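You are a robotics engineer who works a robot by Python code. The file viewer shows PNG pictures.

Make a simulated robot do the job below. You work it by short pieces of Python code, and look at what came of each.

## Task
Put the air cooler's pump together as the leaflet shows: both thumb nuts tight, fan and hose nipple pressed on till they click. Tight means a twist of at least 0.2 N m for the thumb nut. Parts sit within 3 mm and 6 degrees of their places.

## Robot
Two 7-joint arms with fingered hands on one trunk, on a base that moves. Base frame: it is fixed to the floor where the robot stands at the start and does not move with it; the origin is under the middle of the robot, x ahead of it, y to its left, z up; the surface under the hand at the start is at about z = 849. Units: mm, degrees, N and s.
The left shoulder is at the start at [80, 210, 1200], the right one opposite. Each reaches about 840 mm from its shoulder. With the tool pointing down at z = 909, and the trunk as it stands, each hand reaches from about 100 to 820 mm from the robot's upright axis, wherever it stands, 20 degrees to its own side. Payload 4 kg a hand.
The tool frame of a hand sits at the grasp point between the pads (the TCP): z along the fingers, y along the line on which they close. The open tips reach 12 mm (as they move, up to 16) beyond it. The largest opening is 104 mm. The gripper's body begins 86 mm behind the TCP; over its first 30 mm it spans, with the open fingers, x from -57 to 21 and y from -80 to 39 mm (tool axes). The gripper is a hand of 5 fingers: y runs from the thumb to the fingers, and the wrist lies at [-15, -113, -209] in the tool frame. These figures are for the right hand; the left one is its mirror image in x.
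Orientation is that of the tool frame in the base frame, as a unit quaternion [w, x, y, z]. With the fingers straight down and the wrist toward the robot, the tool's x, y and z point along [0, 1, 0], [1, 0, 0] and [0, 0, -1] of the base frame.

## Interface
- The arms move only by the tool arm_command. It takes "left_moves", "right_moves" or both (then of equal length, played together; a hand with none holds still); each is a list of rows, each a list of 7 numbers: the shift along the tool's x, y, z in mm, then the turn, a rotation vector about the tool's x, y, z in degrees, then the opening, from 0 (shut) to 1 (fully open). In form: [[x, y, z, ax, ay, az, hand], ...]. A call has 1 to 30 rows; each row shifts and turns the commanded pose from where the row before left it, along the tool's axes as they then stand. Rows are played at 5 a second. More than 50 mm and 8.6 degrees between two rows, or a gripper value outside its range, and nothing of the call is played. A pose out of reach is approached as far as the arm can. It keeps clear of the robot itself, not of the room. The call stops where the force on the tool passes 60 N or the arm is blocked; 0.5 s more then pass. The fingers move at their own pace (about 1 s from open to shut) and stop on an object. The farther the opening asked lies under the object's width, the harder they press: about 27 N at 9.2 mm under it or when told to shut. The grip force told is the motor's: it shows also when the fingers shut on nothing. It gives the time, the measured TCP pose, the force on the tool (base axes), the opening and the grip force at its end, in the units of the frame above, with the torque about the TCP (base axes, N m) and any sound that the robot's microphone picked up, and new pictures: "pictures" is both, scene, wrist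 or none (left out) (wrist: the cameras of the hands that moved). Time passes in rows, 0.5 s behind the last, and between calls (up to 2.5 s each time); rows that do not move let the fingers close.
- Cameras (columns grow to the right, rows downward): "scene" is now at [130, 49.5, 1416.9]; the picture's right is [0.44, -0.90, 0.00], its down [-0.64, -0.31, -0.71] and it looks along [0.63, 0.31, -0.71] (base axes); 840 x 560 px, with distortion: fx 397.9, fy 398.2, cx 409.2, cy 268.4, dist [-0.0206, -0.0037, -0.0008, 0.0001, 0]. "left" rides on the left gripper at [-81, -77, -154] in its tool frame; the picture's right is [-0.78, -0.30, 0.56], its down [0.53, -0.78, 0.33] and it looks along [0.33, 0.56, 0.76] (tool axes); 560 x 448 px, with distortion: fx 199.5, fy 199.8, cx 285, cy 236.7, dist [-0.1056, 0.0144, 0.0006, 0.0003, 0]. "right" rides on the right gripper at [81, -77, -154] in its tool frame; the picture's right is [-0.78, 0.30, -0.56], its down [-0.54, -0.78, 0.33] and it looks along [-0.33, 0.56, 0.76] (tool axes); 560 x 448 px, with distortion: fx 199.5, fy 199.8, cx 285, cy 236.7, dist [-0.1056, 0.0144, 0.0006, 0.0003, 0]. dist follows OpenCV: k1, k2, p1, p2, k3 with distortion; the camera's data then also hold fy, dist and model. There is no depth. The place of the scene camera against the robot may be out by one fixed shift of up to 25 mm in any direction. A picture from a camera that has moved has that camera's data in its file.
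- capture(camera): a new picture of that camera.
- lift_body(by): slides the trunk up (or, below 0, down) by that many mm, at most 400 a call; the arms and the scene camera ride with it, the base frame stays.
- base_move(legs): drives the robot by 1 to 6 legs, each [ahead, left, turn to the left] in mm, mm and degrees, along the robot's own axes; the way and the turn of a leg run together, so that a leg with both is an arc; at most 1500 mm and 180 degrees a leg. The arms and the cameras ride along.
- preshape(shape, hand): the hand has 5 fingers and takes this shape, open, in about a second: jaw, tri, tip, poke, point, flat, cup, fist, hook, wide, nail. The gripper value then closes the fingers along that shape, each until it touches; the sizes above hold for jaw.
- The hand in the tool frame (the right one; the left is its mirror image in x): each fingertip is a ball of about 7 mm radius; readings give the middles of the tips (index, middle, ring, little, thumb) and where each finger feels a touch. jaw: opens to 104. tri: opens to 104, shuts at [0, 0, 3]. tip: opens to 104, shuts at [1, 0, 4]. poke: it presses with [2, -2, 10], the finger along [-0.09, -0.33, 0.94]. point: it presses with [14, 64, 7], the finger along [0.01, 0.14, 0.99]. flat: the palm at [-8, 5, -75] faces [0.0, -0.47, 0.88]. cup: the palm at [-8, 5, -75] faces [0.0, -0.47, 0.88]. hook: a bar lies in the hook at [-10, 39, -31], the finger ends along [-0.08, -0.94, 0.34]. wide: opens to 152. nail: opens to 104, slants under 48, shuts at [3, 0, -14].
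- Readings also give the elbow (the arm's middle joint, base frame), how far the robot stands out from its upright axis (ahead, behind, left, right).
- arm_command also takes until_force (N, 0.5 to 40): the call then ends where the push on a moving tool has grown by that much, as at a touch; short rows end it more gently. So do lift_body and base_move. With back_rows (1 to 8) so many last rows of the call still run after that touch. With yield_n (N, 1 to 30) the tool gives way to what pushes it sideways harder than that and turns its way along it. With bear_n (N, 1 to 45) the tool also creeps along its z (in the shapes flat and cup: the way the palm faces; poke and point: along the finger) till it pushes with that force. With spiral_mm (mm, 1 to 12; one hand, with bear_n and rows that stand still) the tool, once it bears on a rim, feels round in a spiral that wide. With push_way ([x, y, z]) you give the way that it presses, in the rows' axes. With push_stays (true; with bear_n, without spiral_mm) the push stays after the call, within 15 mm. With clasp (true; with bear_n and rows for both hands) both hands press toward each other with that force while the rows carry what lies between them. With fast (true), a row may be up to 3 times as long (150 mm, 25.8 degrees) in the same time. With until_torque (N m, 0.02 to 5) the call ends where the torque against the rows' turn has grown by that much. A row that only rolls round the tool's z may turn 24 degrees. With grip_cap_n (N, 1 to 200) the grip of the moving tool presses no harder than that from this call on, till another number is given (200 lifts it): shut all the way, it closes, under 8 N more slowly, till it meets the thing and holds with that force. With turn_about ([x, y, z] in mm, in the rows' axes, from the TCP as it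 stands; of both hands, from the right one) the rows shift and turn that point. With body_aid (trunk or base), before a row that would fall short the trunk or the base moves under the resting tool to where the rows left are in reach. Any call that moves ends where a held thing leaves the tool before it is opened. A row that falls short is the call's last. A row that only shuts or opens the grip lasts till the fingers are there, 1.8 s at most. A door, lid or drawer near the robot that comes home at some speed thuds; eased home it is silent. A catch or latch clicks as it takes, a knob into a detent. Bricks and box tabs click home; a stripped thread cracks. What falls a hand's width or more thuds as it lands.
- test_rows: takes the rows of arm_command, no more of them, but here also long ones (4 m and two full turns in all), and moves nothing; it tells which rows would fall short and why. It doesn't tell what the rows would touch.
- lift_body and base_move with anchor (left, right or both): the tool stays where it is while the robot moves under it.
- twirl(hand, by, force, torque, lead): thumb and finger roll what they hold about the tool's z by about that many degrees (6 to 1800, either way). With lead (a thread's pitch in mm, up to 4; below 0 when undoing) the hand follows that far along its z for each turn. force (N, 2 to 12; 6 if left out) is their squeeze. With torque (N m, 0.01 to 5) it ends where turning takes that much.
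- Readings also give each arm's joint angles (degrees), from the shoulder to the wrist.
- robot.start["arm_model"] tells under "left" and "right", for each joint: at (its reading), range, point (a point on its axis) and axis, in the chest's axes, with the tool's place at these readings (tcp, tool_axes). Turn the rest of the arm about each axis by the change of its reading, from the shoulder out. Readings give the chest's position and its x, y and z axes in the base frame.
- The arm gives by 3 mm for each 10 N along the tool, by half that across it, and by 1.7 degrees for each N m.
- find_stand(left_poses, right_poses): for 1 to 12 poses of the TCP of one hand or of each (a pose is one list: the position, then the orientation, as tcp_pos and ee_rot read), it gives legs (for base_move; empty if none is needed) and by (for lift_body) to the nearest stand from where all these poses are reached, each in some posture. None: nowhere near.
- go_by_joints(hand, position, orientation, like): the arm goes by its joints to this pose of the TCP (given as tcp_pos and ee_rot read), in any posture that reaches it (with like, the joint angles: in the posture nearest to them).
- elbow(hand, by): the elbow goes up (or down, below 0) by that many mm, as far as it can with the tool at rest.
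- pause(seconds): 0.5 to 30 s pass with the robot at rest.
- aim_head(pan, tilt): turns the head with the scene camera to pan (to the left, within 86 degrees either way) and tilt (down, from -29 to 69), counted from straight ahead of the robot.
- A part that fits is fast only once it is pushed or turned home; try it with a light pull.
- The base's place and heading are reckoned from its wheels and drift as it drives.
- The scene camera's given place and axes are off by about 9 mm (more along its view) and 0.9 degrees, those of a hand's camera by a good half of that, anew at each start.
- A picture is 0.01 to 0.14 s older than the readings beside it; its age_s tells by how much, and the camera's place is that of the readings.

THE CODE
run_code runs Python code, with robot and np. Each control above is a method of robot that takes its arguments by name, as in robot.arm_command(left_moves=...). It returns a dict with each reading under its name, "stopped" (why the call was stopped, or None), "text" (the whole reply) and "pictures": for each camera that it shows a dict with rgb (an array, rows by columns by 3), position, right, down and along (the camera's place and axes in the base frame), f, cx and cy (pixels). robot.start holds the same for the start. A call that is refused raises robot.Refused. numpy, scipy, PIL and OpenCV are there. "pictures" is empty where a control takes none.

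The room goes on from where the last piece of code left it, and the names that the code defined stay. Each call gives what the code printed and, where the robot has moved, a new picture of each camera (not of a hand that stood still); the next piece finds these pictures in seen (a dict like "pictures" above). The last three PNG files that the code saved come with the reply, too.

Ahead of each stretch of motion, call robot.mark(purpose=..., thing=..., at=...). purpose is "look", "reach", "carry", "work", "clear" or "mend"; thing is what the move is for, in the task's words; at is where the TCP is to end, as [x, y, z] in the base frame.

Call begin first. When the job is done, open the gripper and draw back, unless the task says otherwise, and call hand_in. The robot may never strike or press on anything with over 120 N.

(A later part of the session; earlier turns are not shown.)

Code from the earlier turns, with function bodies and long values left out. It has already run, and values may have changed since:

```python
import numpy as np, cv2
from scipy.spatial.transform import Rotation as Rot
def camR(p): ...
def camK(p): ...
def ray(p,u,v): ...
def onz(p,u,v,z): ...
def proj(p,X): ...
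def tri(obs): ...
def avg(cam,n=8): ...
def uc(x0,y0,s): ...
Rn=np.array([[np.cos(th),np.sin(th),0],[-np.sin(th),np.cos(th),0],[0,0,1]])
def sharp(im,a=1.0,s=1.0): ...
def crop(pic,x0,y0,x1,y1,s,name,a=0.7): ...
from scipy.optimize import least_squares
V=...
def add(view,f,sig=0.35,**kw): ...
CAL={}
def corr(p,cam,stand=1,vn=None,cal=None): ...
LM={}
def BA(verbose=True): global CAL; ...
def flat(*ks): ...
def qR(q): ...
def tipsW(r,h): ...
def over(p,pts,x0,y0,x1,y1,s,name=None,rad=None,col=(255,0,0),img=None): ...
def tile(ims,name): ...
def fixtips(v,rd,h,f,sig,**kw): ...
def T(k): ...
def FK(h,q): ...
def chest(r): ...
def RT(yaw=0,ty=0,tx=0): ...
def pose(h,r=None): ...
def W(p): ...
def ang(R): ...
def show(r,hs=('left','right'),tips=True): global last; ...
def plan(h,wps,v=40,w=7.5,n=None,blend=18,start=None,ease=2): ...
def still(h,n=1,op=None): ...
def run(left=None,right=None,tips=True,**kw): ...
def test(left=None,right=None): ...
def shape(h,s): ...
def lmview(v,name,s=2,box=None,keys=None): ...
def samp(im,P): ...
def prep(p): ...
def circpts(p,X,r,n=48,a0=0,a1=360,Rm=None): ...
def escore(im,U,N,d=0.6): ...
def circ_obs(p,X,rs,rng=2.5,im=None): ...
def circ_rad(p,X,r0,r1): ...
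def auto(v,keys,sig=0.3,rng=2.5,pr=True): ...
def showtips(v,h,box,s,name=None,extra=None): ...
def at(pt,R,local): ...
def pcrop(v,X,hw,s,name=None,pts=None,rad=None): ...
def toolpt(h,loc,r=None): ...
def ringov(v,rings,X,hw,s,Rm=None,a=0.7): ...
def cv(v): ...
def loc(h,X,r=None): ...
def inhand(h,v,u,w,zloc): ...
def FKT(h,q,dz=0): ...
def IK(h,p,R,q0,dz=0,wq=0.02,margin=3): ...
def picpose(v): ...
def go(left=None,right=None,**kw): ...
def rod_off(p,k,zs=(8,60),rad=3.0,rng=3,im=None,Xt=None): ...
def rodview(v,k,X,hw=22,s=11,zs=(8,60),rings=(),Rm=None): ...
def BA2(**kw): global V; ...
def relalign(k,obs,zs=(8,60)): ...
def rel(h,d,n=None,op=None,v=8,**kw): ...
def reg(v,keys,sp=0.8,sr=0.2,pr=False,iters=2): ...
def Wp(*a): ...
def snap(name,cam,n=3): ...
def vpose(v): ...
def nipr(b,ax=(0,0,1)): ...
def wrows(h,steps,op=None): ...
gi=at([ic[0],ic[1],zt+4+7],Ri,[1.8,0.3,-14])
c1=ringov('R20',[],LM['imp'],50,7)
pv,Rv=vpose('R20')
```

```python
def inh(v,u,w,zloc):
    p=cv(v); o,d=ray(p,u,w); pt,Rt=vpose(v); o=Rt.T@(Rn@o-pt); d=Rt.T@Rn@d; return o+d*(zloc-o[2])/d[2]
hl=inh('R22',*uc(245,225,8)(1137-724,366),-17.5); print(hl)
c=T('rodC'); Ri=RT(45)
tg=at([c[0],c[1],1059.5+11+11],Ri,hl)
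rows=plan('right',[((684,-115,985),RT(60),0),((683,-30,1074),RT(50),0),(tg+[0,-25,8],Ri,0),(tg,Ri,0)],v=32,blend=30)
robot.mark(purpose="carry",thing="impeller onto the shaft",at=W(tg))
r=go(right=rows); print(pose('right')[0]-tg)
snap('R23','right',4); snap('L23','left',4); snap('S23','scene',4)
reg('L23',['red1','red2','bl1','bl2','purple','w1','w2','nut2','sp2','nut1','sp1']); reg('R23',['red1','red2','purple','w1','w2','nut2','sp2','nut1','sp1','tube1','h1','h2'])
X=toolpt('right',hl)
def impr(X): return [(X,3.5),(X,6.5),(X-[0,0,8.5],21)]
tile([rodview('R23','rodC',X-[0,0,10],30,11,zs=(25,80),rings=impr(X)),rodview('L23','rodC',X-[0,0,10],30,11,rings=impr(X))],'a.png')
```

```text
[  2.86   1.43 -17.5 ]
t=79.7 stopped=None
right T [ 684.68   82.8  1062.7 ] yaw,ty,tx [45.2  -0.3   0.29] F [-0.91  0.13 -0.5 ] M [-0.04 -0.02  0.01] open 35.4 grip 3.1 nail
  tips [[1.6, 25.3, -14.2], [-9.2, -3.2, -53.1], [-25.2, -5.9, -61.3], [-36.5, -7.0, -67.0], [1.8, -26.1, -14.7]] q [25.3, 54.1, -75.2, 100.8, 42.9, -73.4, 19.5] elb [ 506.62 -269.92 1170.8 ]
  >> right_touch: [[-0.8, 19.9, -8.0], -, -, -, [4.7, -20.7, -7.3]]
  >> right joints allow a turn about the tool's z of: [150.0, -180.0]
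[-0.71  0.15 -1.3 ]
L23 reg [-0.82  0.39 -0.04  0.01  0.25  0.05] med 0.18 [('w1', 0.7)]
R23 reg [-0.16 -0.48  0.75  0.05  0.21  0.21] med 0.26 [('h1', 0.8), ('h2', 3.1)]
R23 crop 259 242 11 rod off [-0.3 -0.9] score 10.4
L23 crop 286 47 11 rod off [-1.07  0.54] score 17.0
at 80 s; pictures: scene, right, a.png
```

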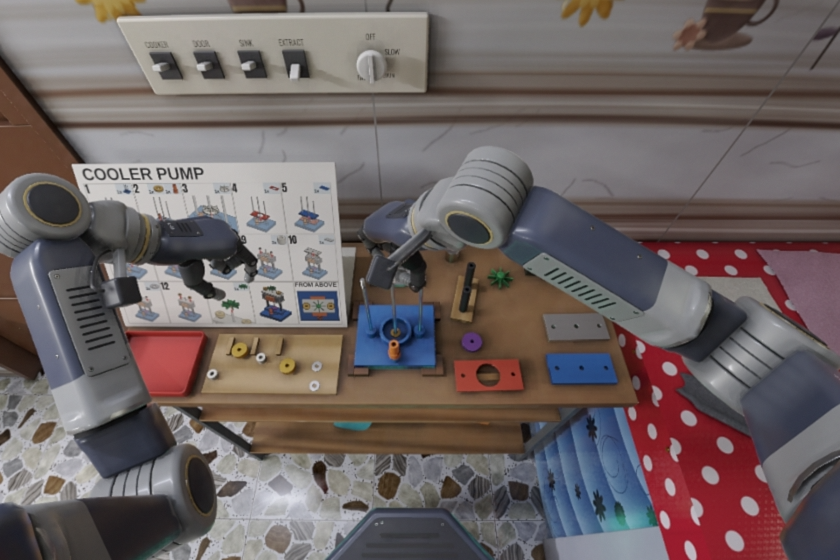

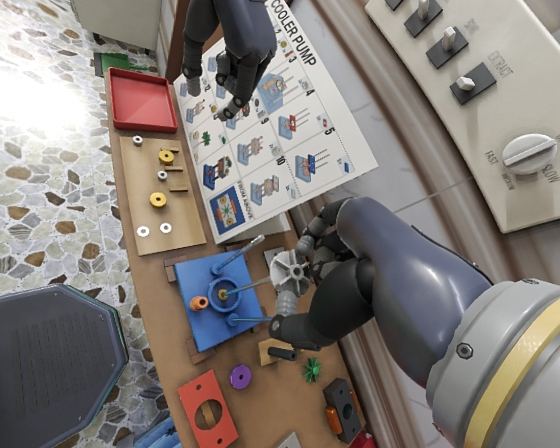

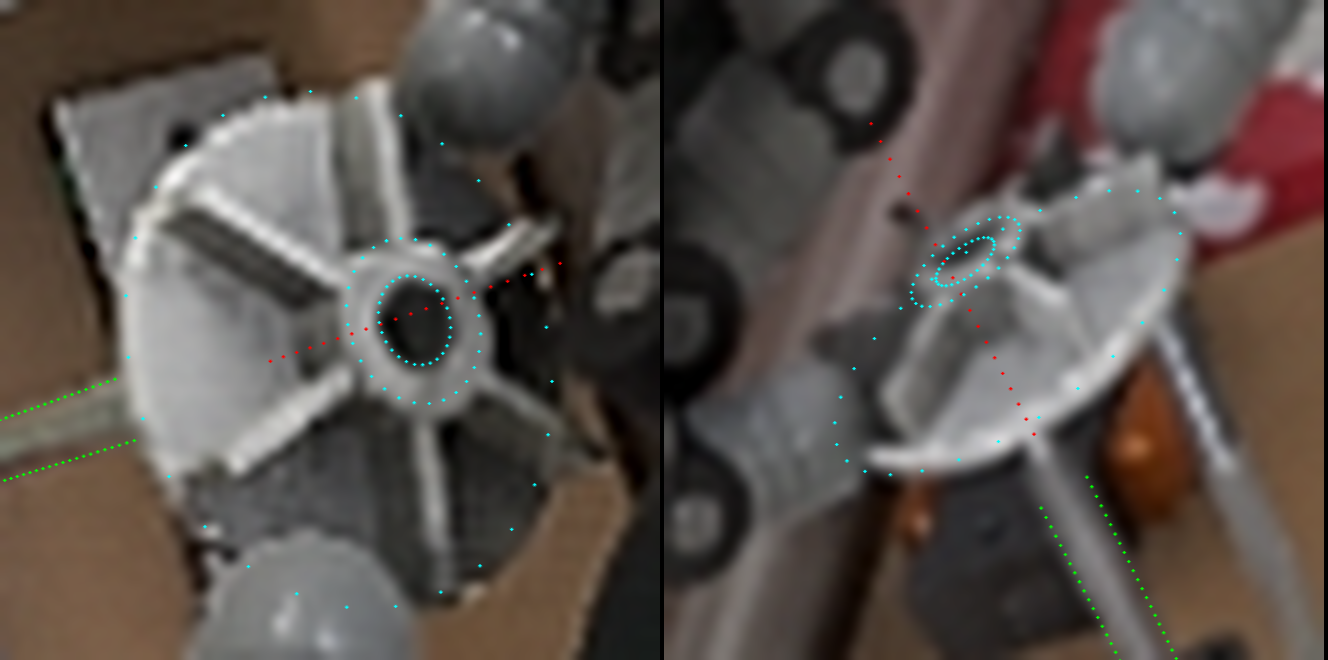

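```python
for v in ('L19','L23','R19','R23','S19','S23','R16'):
    p=cv(v); print(v,[ (k,rod_off(p,k,zs)[0].round(2).tolist()) for k in ('rodL','rodC','rodR') for zs in ((30,80),(90,150))])
X=relalign('rodC',{'R23':uc(259,242,11)(418,324),'L23':uc(286,47,11)(968-664,261)},zs=(25,80))
tile([ringov('L23',[],X-[0,0,8],24,14),ringov('L23',impr(X),X-[0,0,8],24,14)],'a.png')
```

```text
L19 [('rodL', [-0.91, 0.52]), ('rodL', [-0.66, 0.36]), ('rodC', [-0.54, 0.27]), ('rodC', [-0.54, 0.26]), ('rodR', [-2.75, 1.2]), ('rodR', [-0.42, 0.17])]
L23 [('rodL', [-1.22, 0.68]), ('rodL', [-0.83, 0.45]), ('rodC', [-0.9, 0.44]), ('rodC', [-0.68, 0.32]), ('rodR', [-0.92, 0.39]), ('rodR', [-0.6, 0.25])]
R19 [('rodL', [1.22, 0.87]), ('rodL', [0.94, 0.66]), ('rodC', [0.59, 0.46]), ('rodC', [0.36, 0.27]), ('rodR', [0.84, 0.72]), ('rodR', [0.46, 0.38])]
R23 [('rodL', [-0.29, -0.41]), ('rodL', [-0.32, -0.45]), ('rodC', [-0.3, -0.9]), ('rodC', [-0.28, -0.86]), ('rodR', [-0.01, -0.7]), ('rodR', [-0.0, -2.35])]
S19 [('rodL', [-0.59, 0.11]), ('rodL', [-0.49, 0.09]), ('rodC', [-0.8, 0.06]), ('rodC', [-0.8, 0.06]), ('rodR', [-0.8, -0.03]), ('rodR', [0.2, 0.01])]
S23 [('rodL', [-0.44, 0.08]), ('rodL', [-0.49, 0.09]), ('rodC', [-0.7, 0.05]), ('rodC', [-0.75, 0.05]), ('rodR', [-0.5, -0.02]), ('rodR', [0.05, 0.0])]
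R16 [('rodL', [0.43, 0.14]), ('rodL', [0.29, 0.09]), ('rodC', [-0.05, -0.02]), ('rodC', [-0.14, -0.05]), ('rodR', [0.59, 0.27]), ('rodR', [0.37, 0.16])]
hole - rod tip (T): [-1.14 -0.99 20.82] res [0.66, 0.66]
crop 292 51 14
crop 292 51 14
at 80 s; pictures: a.png
```

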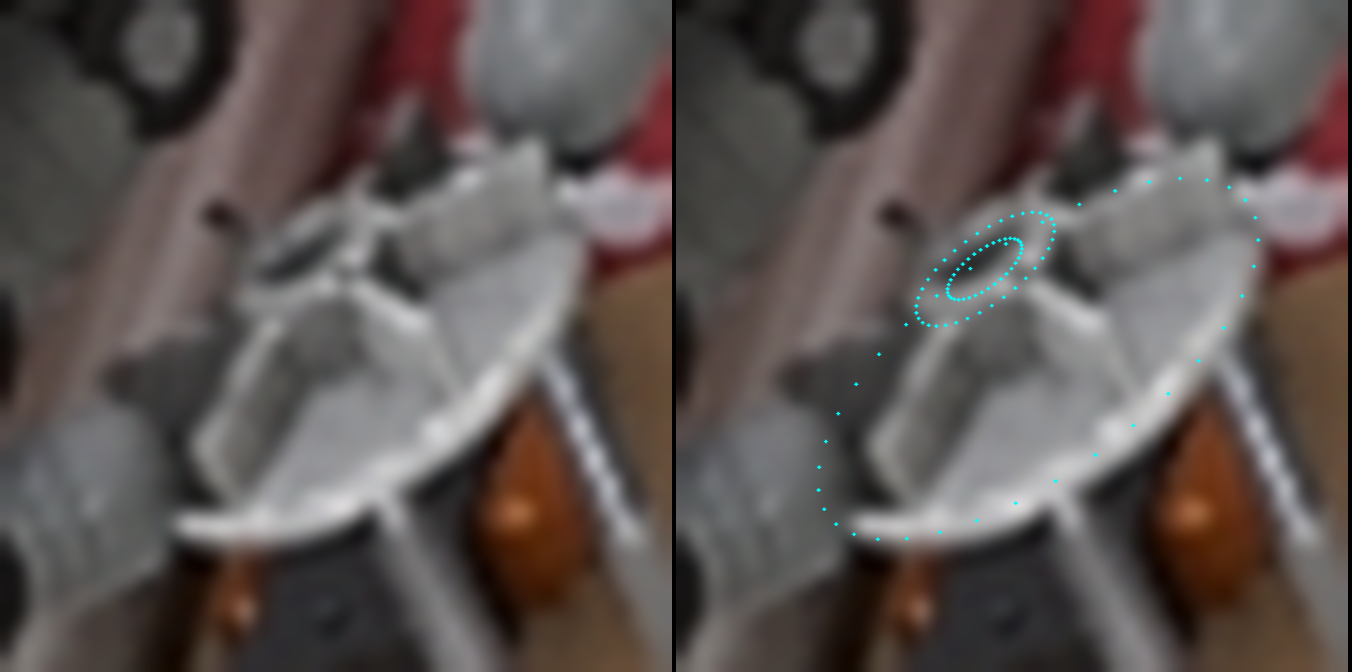

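```python
X=relalign('rodC',{'R23':uc(259,242,11)(418,324),'L23':uc(292,51,14)(302,259)},zs=(25,80))
d=Rn@(X-LM['rodC'])
robot.mark(purpose="carry",thing="impeller onto the shaft",at=W(pose('right')[0]+[-d[0],-d[1],-60]))
r=go(right=wrows('right',[(-d[0]*.7,-d[1]*.7,-3),(-d[0]*.3,-d[1]*.3,-3),(0,0,-1.5)]))
snap('R24','right',3); snap('L24','left',3); CAL['L24']=CAL['L23']; reg('R24',['red1','red2','purple','w1','w2','nut2','sp2','nut1','sp1','tube1'])
X=X+Rn.T@np.array([-d[0],-d[1],-7.5])
tile([rodview('R24','rodC',X-[0,0,6],24,14,zs=(30,80)),rodview('L24','rodC',X-[0,0,8],24,14,zs=(20,80))],'a.png')
```

```text
hole - rod tip (T): [-1.94 -0.95 22.1 ] res [0.47, 0.47]
t=80.5 stopped=None
right T [ 685.04   83.2  1057.  ] yaw,ty,tx [45.31 -0.25  0.06] F [-0.67 -0.07  0.  ] M [-0.01  0.04  0.01] open 35.4 grip 3.1 nail
  tips [[1.6, 25.3, -14.2], [-9.2, -3.2, -53.1], [-25.2, -5.9, -61.3], [-36.5, -7.0, -67.0], [1.8, -26.1, -14.7]] q [25.5, 54.1, -76.3, 99.9, 42.7, -71.9, 19.6] elb [ 505.01 -270.81 1168.8 ]
  >> right_touch: [[-0.9, 19.8, -7.5], -, -, -, [4.0, -21.5, -8.0]]
  >> right joints allow a turn about the tool's z of: [150.0, -180.0]
R24 reg [-0.68 -0.18  1.52 -0.04  0.08  0.06] med 0.23 []
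R24 crop 268 250 14 rod off [-0.38 -1.19] score 11.1
L24 crop 293 56 14 rod off [-1.03  0.51] score 15.7
at 81 s; pictures: scene, right, a.png
```

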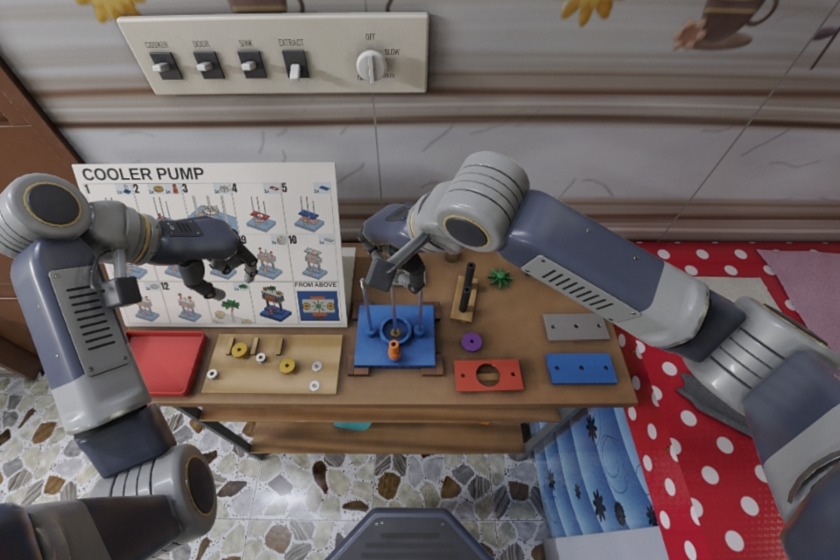

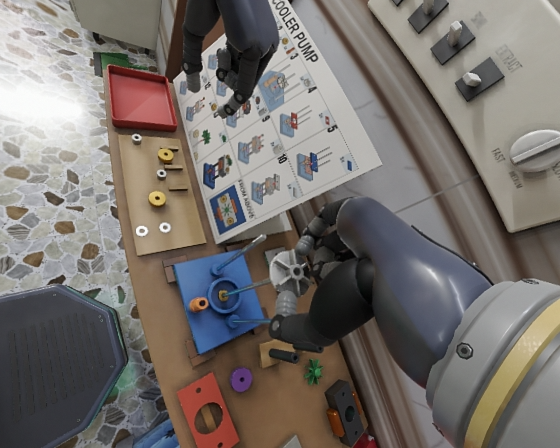

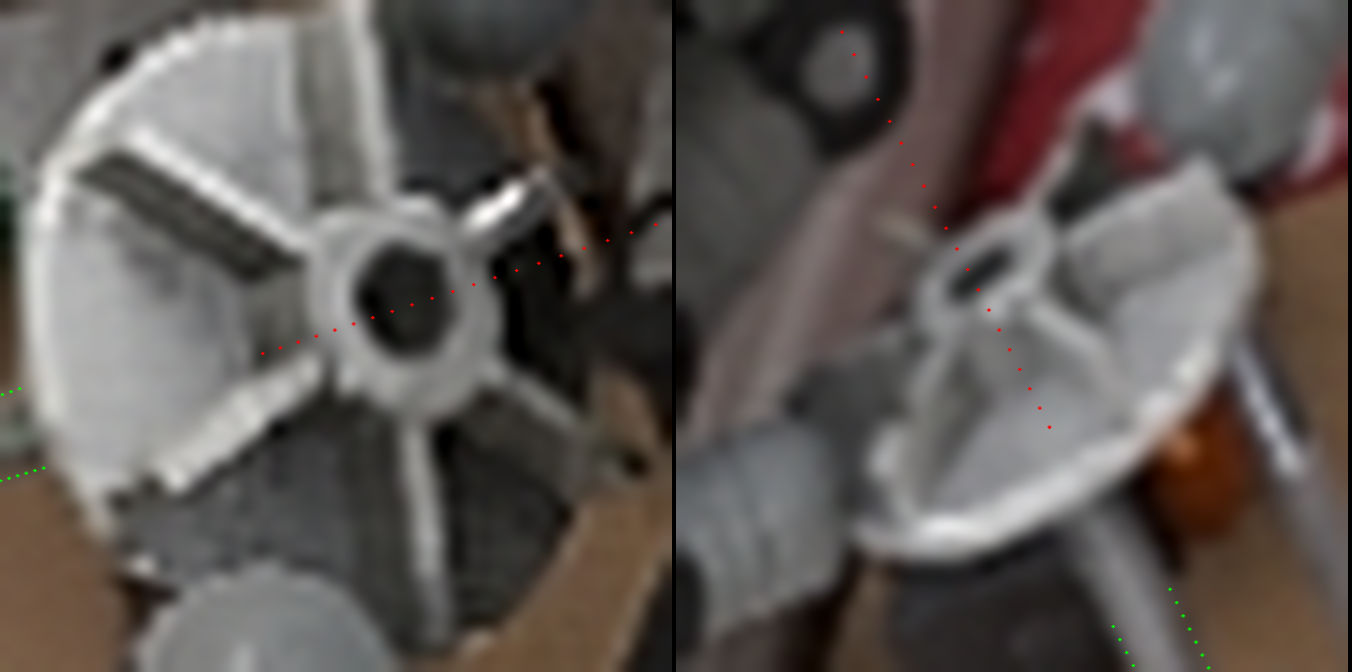

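```python
r=go(right=wrows('right',[(0.7,-0.3,-1)]+[(0,0,-2.5)]*6+[(0,0,-5)]*7+[(0,0,-3)]),until_force=3.5)
snap('R25','right',2); snap('L25','left',2); CAL['L25']=CAL['L23']
X3=toolpt('right',hl)
tile([ringov('R25',[],X3,40,9),ringov('L25',[],X3,40,9)],'a.png')
```

```text
t=83.8 stopped=None
right T [ 688.66   84.3  1002.6 ] yaw,ty,tx [45.31 -0.25  0.06] F [0.44 0.05 0.2 ] M [ 0.04 -0.    0.  ] open 34.8 grip 3.1 nail
  tips [[2.6, 24.4, -14.9], [-9.2, -3.2, -53.1], [-25.2, -5.9, -61.3], [-36.5, -7.0, -67.0], [1.8, -26.1, -14.7]] q [27.6, 47.7, -80.7, 95.5, 37.5, -64.8, 16.4] elb [ 485.37 -267.65 1146.1 ]
  >> right_touch: [[-1.1, 19.9, -7.8], -, -, -, [-0.6, -19.4, -7.6]]
  >> right joints allow a turn about the tool's z of: [90.0, -170.0]
crop 257 230 9
crop 290 71 9
at 84 s; pictures: scene, right, a.png
```

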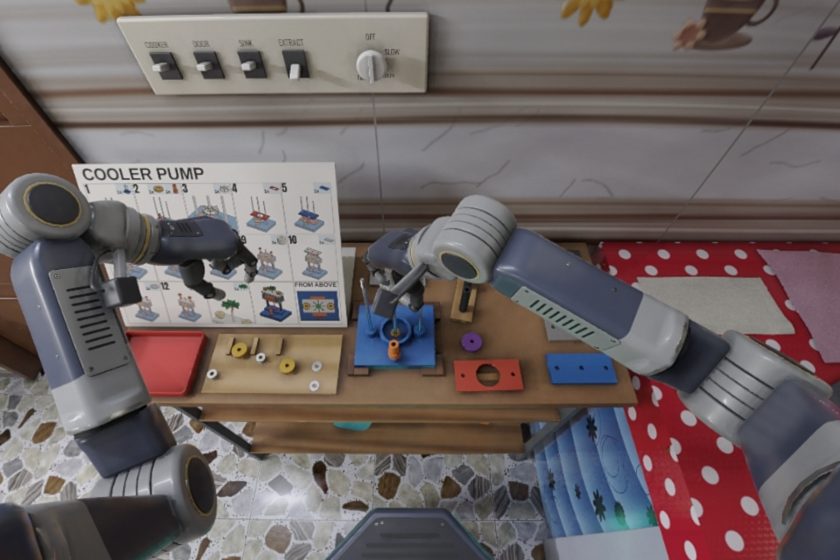

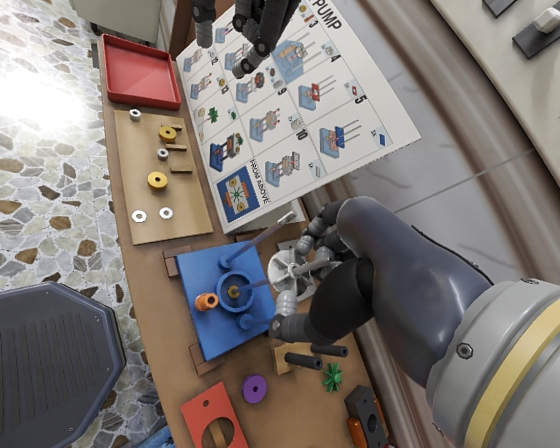

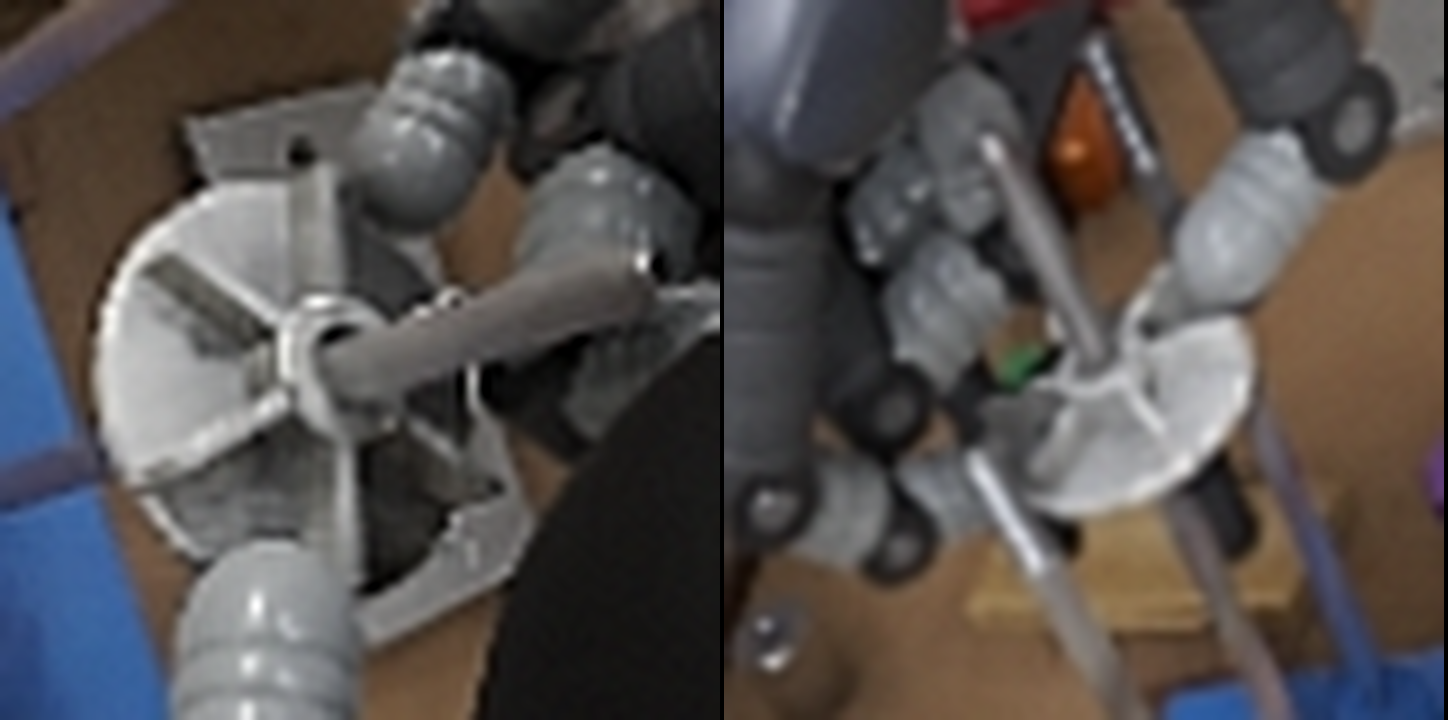

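```python
p0,R0_=pose('right')
robot.mark(purpose="clear",thing="impeller",at=W(p0+[0,0,65]))
r=go(right=still('right',1,47)+still('right',1,47),tips=False)
def plate(a,b_):
    A,B=T(a),T(b_); c=(A+B)/2; d=A-B; return c,np.degrees(np.arctan2(-d[0],d[1]))
gc,gy=plate('red1','red2'); print(gc,gy)
Rg=RT(gy); hov=np.array([gc[0],gc[1],905])
rows=plan('right',[(p0+[0,0,66],R0_,47),((650,-20,1068),RT(28),60),((gc[0],gc[1],960),Rg,80),(hov,Rg,90)],v=36,blend=20)
robot.mark(purpose="reach",thing="gasket",at=W(hov))
r=go(right=rows,tips=False); shape('right','tri')
snap('R26','right',3); snap('L26','left',3); snap('S26','scene',3)
Xc=Wp(685,86.5,882)
tile([ringov(v,[],Xc,28,8) for v in ('L26','R26','S26')],'a.png')
```

```text
t=85.1 stopped=None
right T [ 688.64   84.84 1002.3 ] yaw,ty,tx [45.31 -0.25  0.06] F [ 0.83  0.22 -0.2 ] M [ 0.01  0.02 -0.04] open 46.2 grip 0.0 nail
  >> left_mean force: [0.01, 0.28, -0.03]
  >> right_mean force: [-0.36, 0.05, -0.06]
  >> right joints allow a turn about the tool's z of: [90.0, -170.0]
  >> heard: thud
[611.43 -72.6  864.59] 1.7893868010720333
t=88.0 stopped=None
right T [609.61 -74.16 903.5 ] yaw,ty,tx [ 1.72  0.06 -0.1 ] F [-0.17  0.7   0.6 ] M [-0.02 -0.02  0.  ] open 90.1 grip 0.0 nail
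  >> right joints allow a turn about the tool's z of: [110.0, -60.0]
t=88.9 stopped=None
right T [609.65 -73.75 903.8 ] yaw,ty,tx [ 1.82  0.06 -0.1 ] F [0.14 0.37 0.1 ] M [ 0.01 -0.04 -0.01] open 94.7 grip 0.0 tri
  tips [[7.9, 57.6, 2.5], [-9.4, 55.1, 4.5], [-24.9, -6.7, -56.1], [-36.2, -7.2, -62.0], [0.3, -58.4, 1.3]] q [82.9, 33.6, -128.0, 109.8, -4.0, -63.9, 55.3] elb [ 303.86 -325.69 1109.1 ]
crop 332 141 8
crop 148 107 8
crop 367 302 8
at 91 s; pictures: scene, right, a.png
```

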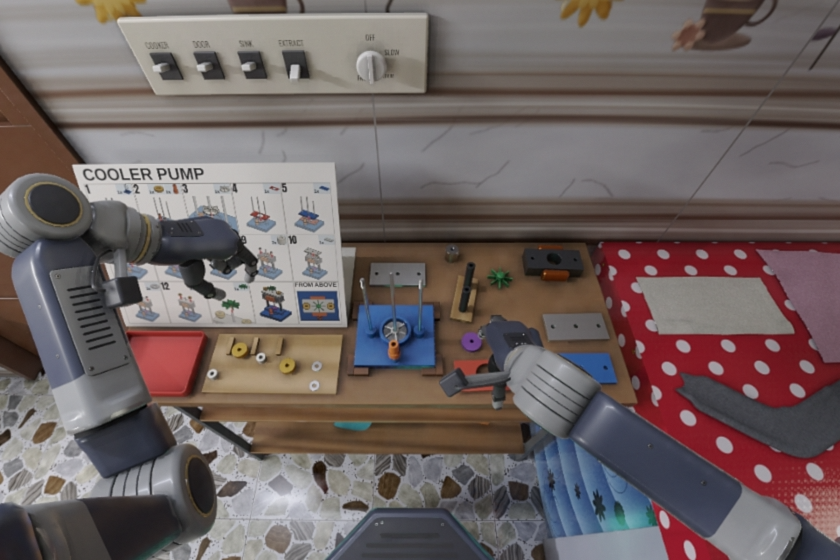

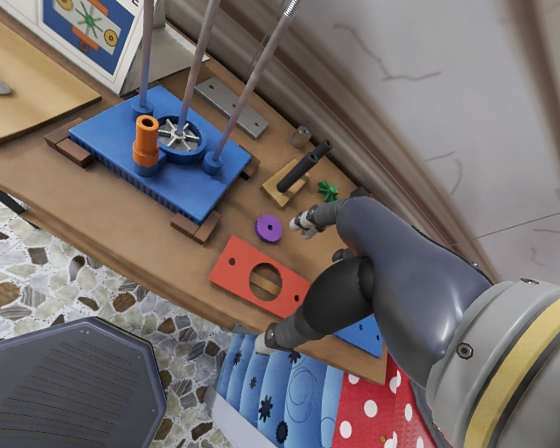

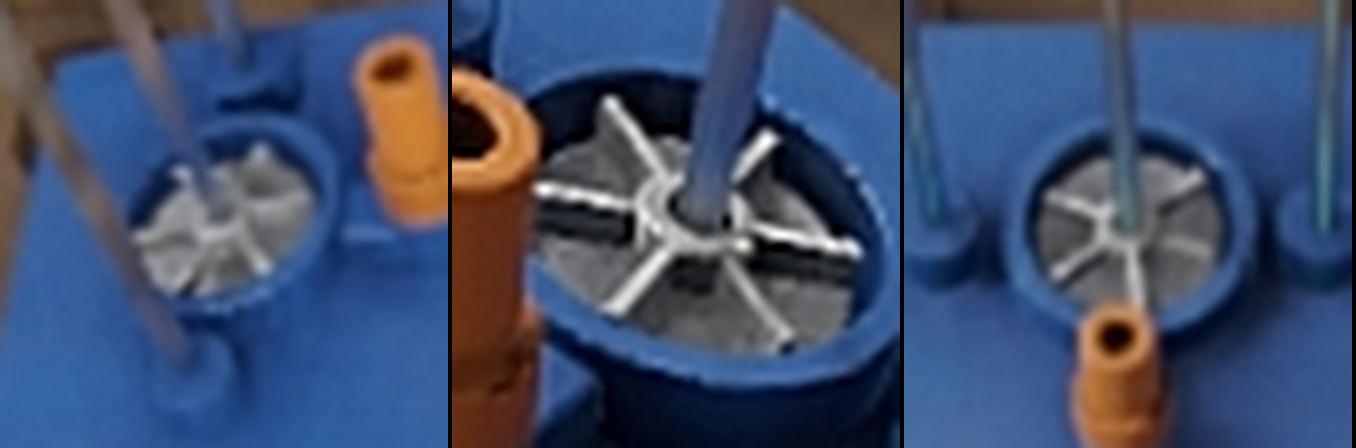

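```python
reg('R26',['red1','purple','tube1','tube2','h1','h2','h3','rotor']); reg('L26',['red1','purple','w1','w2','nut2','sp2','nut1','sp1','tube1']); reg('S26',['purple','w1','w2','nut2','sp2','nut1','sp1','tube1','g1','g2','g3','bl2','bl3','h2','st1','st2'])
def fitrod(k,views,zs=(30,90)):
    A=[];B=[]
    for v in views:
        p=cv(v); off,_,sc=rod_off(p,k,zs); X0=LM[k]-[0,0,np.mean(zs)]; u0=proj(p,X0)[0]; t_=proj(p,X0+[0,0,1])[0]-u0; N=np.array([t_[1],-t_[0]])/np.linalg.norm(t_)
        A.append([(proj(p,X0+Rn.T@e)[0]-u0)@N for e in np.eye(3)[:2]]); B.append(off@N)
    A=np.array(A);B=np.array(B); s=least_squares(lambda x:(A@x-B)/.3,[0,0],loss='soft_l1'); print(k,s.x,'res',A@s.x-B); return s.x
sh={k:fitrod(k,['R26','L26','S26','R19','R23','L19']) for k in ('rodL','rodC','rodR')}
print(vpose('R26')[0],ang(vpose('R26')[1]))
c=T('rodC')[:2]+sh['rodC']
rg=[(Wp(*c,885),20.7),(Wp(*c,885),6.5),(Wp(*c,886.5),27.5)]
def rect(c,yaw,a,b_,z,n=14):
    Q=Rot.from_euler('z',yaw,degrees=True).as_matrix()[:2,:2]; s=np.linspace(-1,1,n)
    P=np.vstack([np.c_[s*b_,0*s+a],np.c_[s*b_,0*s-a],np.c_[0*s+b_,s*a],np.c_[0*s-b_,s*a]])@Q.T+np.array(c[:2]); return np.c_[P,np.full(len(P),z)]@Rn
def ptsov(v,P,X,hw,s):
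    p=cv(v); u=proj(p,X)[0]; H,Wd=p['rgb'].shape[:2]; x0=int(np.clip(u[0]-hw,0,Wd-2*hw)); y0=int(np.clip(u[1]-hw,0,H-2*hw)); c=crop(p,x0,y0,x0+2*hw,y0+2*hw,s,None).copy()
    if len(P):
      for q in (proj(p,P)-[x0,y0]+.5)*s-.5: cv2.circle(c,tuple(np.int32(np.round(q*16))),20,(0,255,255),-1,cv2.LINE_AA,4)
    print(v,'crop',x0,y0,s); return c
tile([ringov('R26',rg,Wp(*c,885),34,10),ringov('L26',rg,Wp(*c,885),22,15)],'a.png')
tile([ptsov('R26',rect(gc,gy,56,26.5,gc[2]),Wp(*gc),60,7),ptsov('R19',rect(gc,gy,56,26.5,gc[2]),Wp(*gc),70,6)],'b.png')
```

```text
R26 reg [-1.65 -0.08  1.55  0.08  0.01  0.08] med 0.20 [('h2', 0.9), ('rotor', 1.3)]
L26 reg [-1.36  0.11  0.    0.05  0.15  0.03] med 0.31 []
S26 reg [-0.13 -0.25  1.   -0.04  0.02  0.06] med 0.18 []
rodL [1.68 0.62] res [ 0.12  0.12 -0.35  0.19 -0.5   0.22]
rodC [0.92 0.69] res [ 0.13  0.08 -0.26  0.07 -0.28  0.23]
rodR [1.31 0.16] res [ 0.14  0.44 -0.02 -0.13 -0.15 -2.16]
[608.46 -73.79 904.32] [ 1.83  0.09 -0.15]
crop 144 100 10
crop 336 145 15
R26 crop 205 220 7
R19 crop 140 131 6
at 91 s; pictures: a.png, b.png
```

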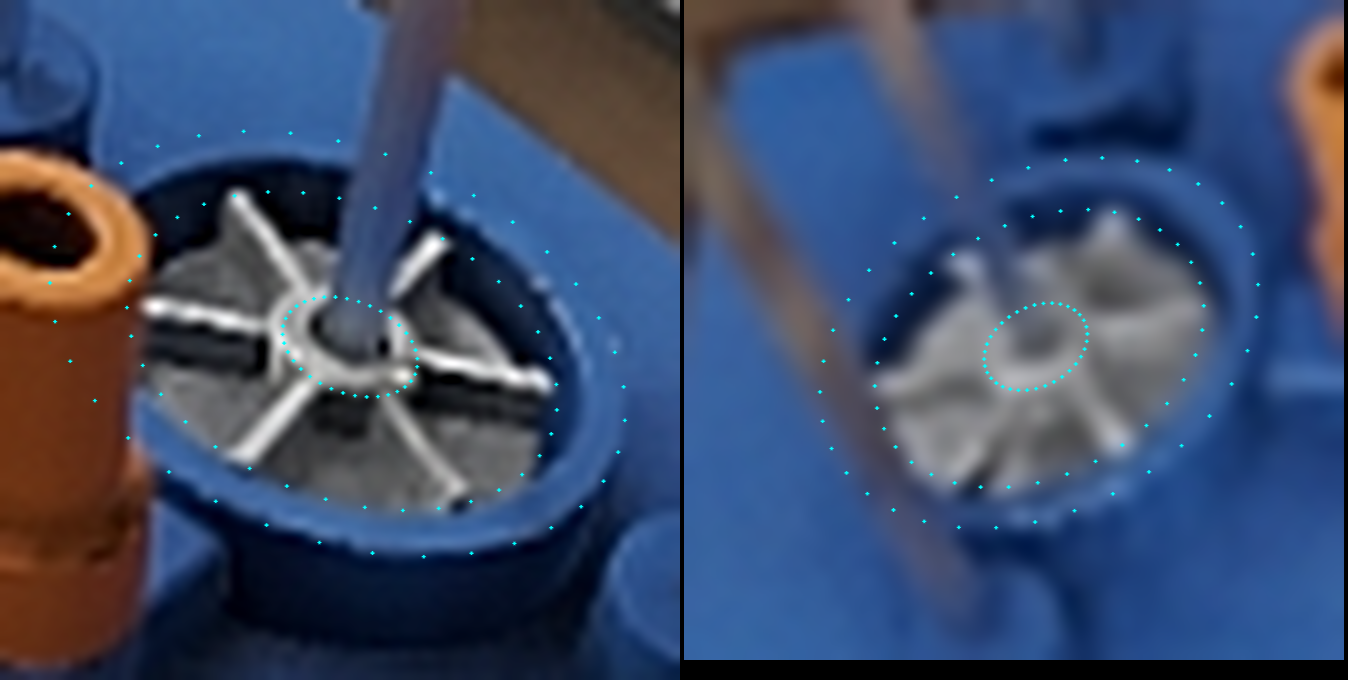

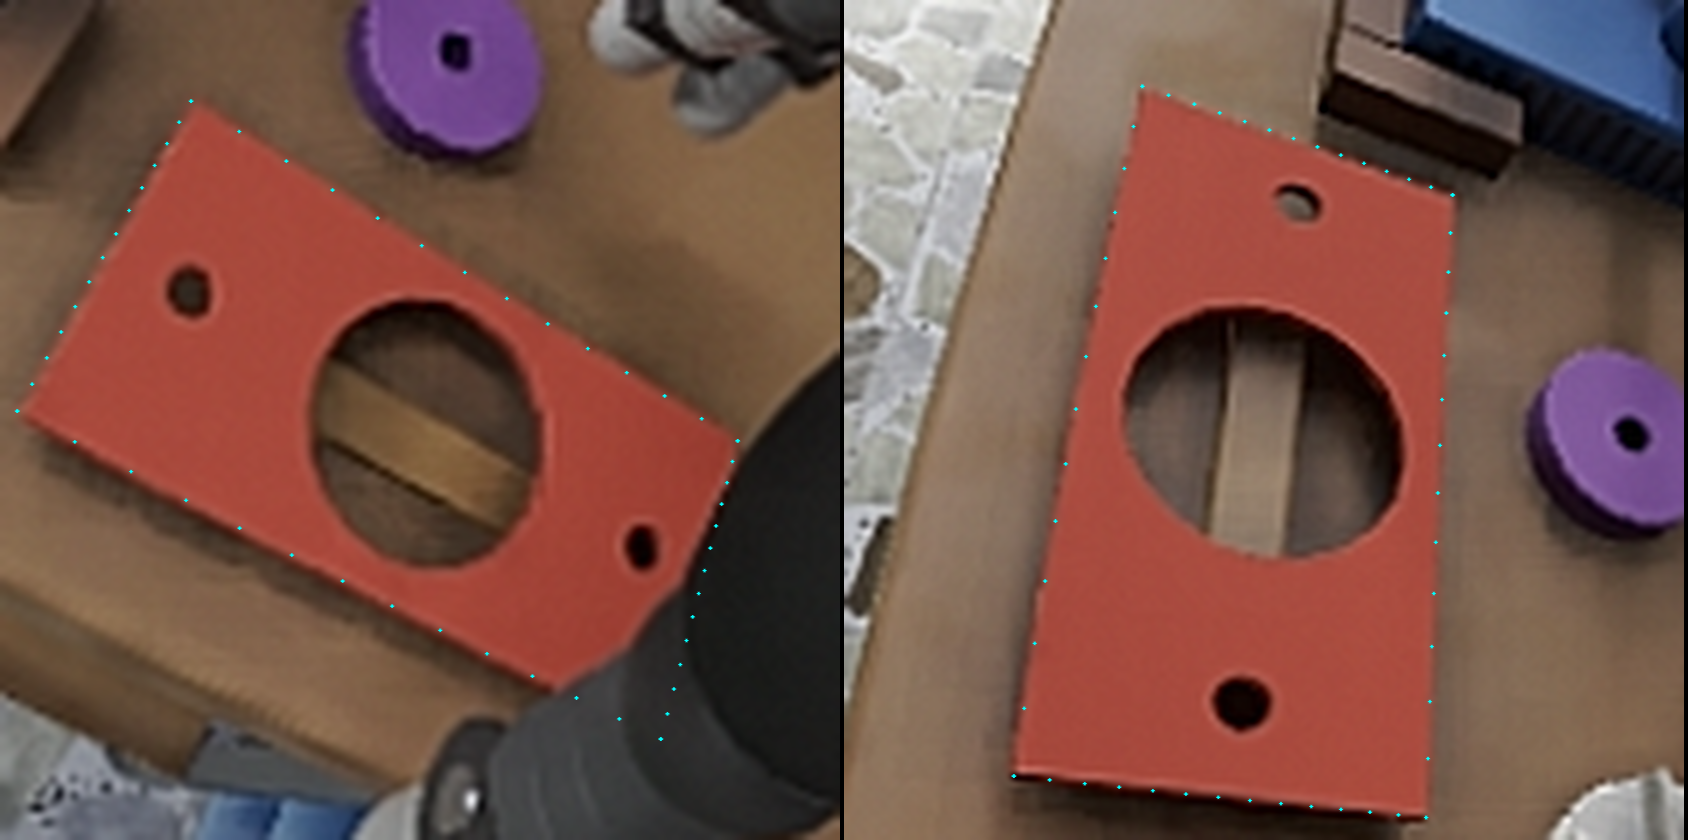

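```python
for k,tt in (('rodL',(685.3,129.4)),('rodC',(685.3,86.4)),('rodR',(685.4,43.4))): LM[k]=Wp(*tt,T(k)[2])
def best(v,h):
    a=vpose(v)[0]; return .65*a+.35*pose(h)[0]
def relto(h,cur,wps,**kw):
    """plan from the best estimate of the pose"""
    return plan(h,wps,start=(cur,pose(h)[1]),**kw)
tg=np.array([gc[0],gc[1],864.5])
robot.mark(purpose="reach",thing="gasket",at=W(tg))
r=go(right=relto('right',best('R26','right'),[(tg+[0,0,22],Rg,68),(tg,Rg,66)],v=12,blend=5))
snap('R27','right',2); reg('R27',['red1','purple','tube1','tube2','h1','h3']); print(vpose('R27')[0]-tg)
tile([ptsov('R27',rect(gc,gy,56,26.5,gc[2]),Wp(*gc),70,6)],'a.png')
```

```text
t=92.9 stopped=None
right T [610.89 -74.43 864.8 ] yaw,ty,tx [1.72 0.   0.  ] F [-0.14 -0.37 -0.5 ] M [ 0.02  0.02 -0.01] open 65.9 grip 0.1 tri
  tips [[8.1, 39.6, 4.6], [-8.5, 40.0, 4.6], [-25.3, -7.0, -54.3], [-36.2, -7.2, -62.0], [1.1, -39.8, 3.1]] q [82.7, 32.1, -130.2, 102.4, -7.0, -57.9, 58.2] elb [ 305.2  -321.81 1103.5 ]
  >> right joints allow a turn about the tool's z of: [100.0, -60.0]
R27 reg [-0.89  1.12  1.21  0.19 -0.01  0.17] med 0.23 [('tube2', 1.0)]
[0.24 0.42 0.37]
R27 crop 216 207 6
at 93 s; pictures: scene, right, a.png
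```

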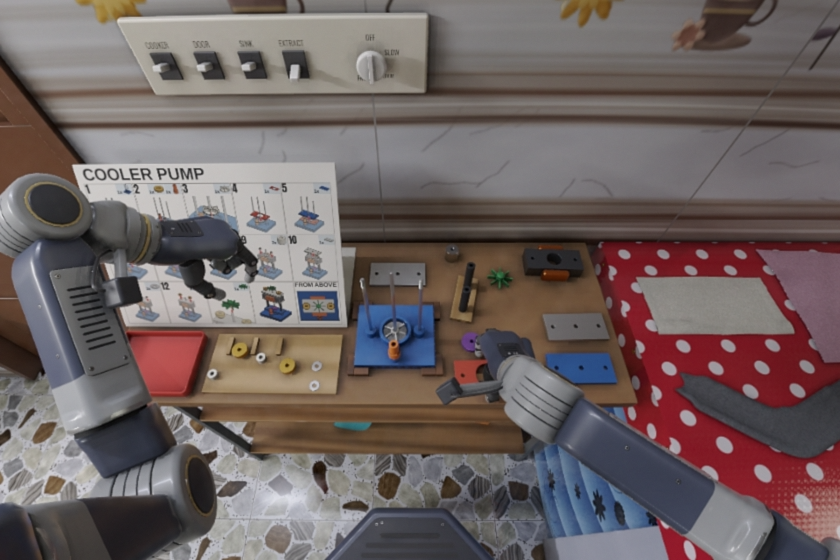

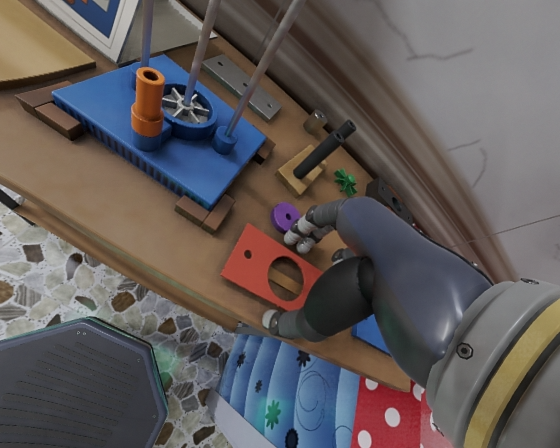

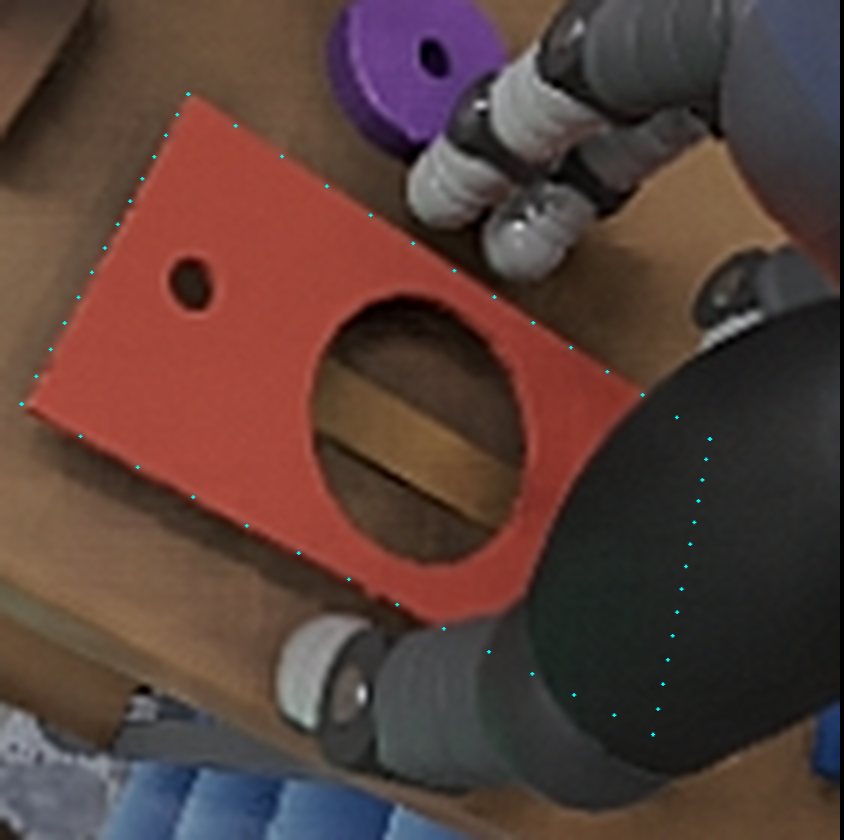

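```python
r=go(right=wrows('right',[(0,0,1.4)],op=60)+still('right',1,40),grip_cap_n=8)
snap('R28','right',2)
robot.mark(purpose="carry",thing="gasket",at=W(pose('right')[0]+[0,0,30]))
r=go(right=wrows('right',[(0,0,4),(0,0,10),(0,0,14)]))
snap('R29','right',3); snap('L29','left',3)
tile([crop(V[v][0],210,210,340,340,6,None) for v in ('R28','R29')],'a.png')
```

```text
t=94.2 stopped=None
right T [612.07 -73.27 866.9 ] yaw,ty,tx [1.72 0.   0.  ] F [-0.09  0.03  1.3 ] M [-0.03  0.03 -0.01] open 49.6 grip 8.5 tri
  tips [[8.6, 32.3, 4.2], [-8.9, 31.6, 3.8], [-24.4, -7.0, -60.2], [-36.1, -8.1, -67.3], [-0.1, -31.7, 3.1]] q [82.7, 32.2, -130.1, 102.8, -6.8, -58.2, 58.0] elb [ 305.3  -323.24 1102.5 ]
  >> right_touch: [[9.9, 26.9, 4.0], [-8.3, 27.1, 4.6], -, -, [-0.1, -27.4, 3.8]]
  >> right joints allow a turn about the tool's z of: [100.0, -60.0]
t=95.2 stopped=None
right T [611.32 -72.14 893.8 ] yaw,ty,tx [1.72 0.   0.  ] F [ 0.56 -1.06  0.2 ] M [ 0.02  0.02 -0.02] open 42.4 grip 7.6 tri
  tips [[9.2, 29.2, 3.6], [-7.7, 28.1, 4.2], [-25.3, -5.0, -64.8], [-37.9, -6.4, -71.4], [0.4, -28.4, 3.7]] q [82.1, 33.1, -127.9, 107.7, -4.5, -62.7, 55.9] elb [ 305.47 -323.94 1104.3 ]
  >> right_touch: [[8.0, 22.6, 3.9], [-7.7, 23.8, 4.3], -, -, [-5.2, -28.8, 11.0]]
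  >> right joints allow a turn about the tool's z of: [110.0, -60.0]
at 95 s; pictures: scene, right, a.png
```

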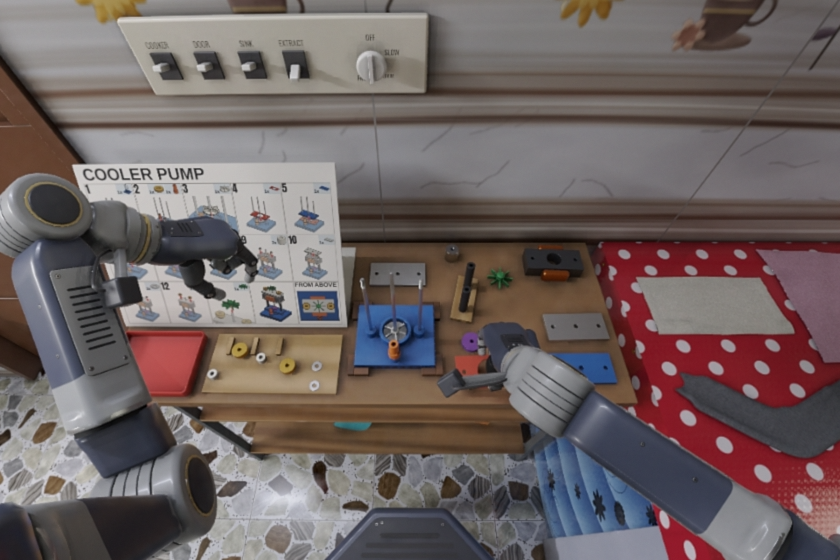

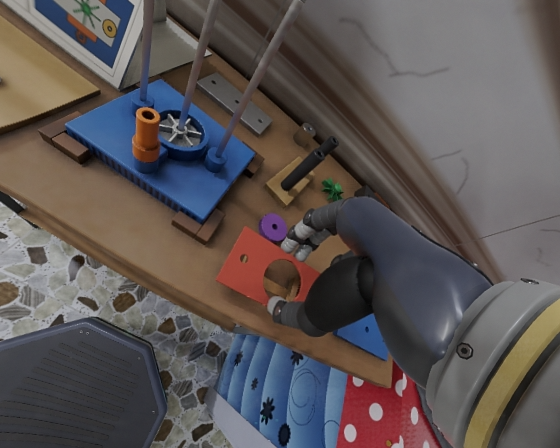

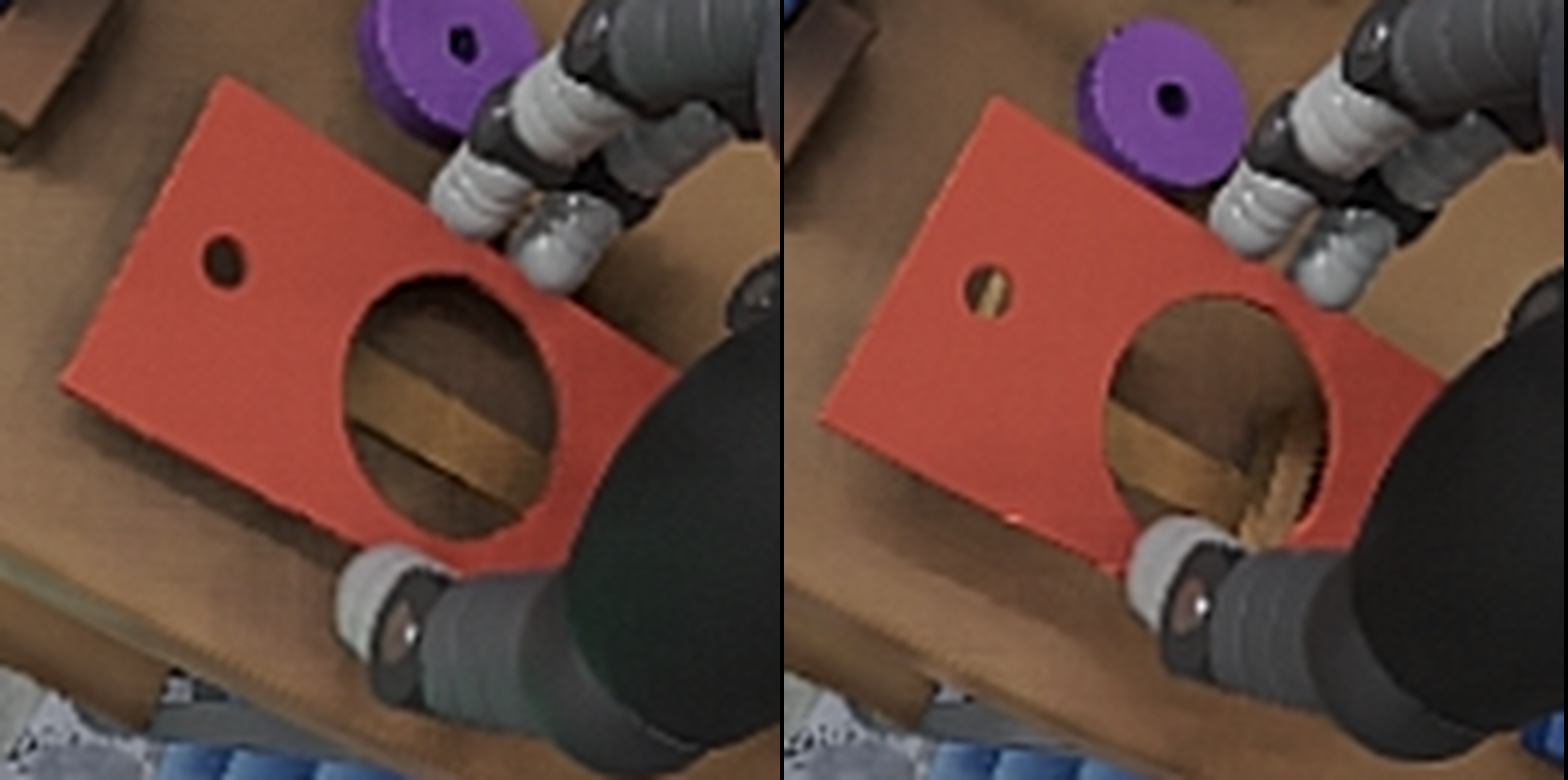

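```python
r=go(right=wrows('right',[(0,0,4),(0,0,6),(0,0,6),(0,0,4)]),grip_cap_n=5)
snap('R30','right',3); snap('L30','left',3); snap('S30','scene',3)
tile([crop(V[v][0],210,210,340,340,6,None) for v in ('R29','R30')],'a.png')
X=toolpt('right',[0,-2,7]); CAL['L30']=CAL['L26']
tile([ptsov('L30',[],X,30,14)],'b.png')
```

```text
t=96.4 stopped=None
right T [612.82 -72.7  914.8 ] yaw,ty,tx [1.73 0.1  0.06] F [ 0.81 -0.41 -0.3 ] M [ 0.01 -0.04 -0.02] open 41.8 grip 5.0 tri
  tips [[8.0, 28.5, 4.2], [-8.2, 29.5, 4.3], [-25.3, -5.0, -64.8], [-37.2, -6.2, -69.7], [0.4, -28.4, 3.7]] q [81.2, 33.3, -125.4, 111.0, -2.6, -66.1, 54.0] elb [ 309.52 -326.52 1106.  ]
  >> right_touch: [[8.2, 24.6, 5.3], [-9.0, 24.5, 4.9], -, -, [-3.7, -30.3, 10.9]]
  >> right joints allow a turn about the tool's z of: [110.0, -60.0]
L30 crop 376 57 14
at 96 s; pictures: scene, right, a.png, b.png
```

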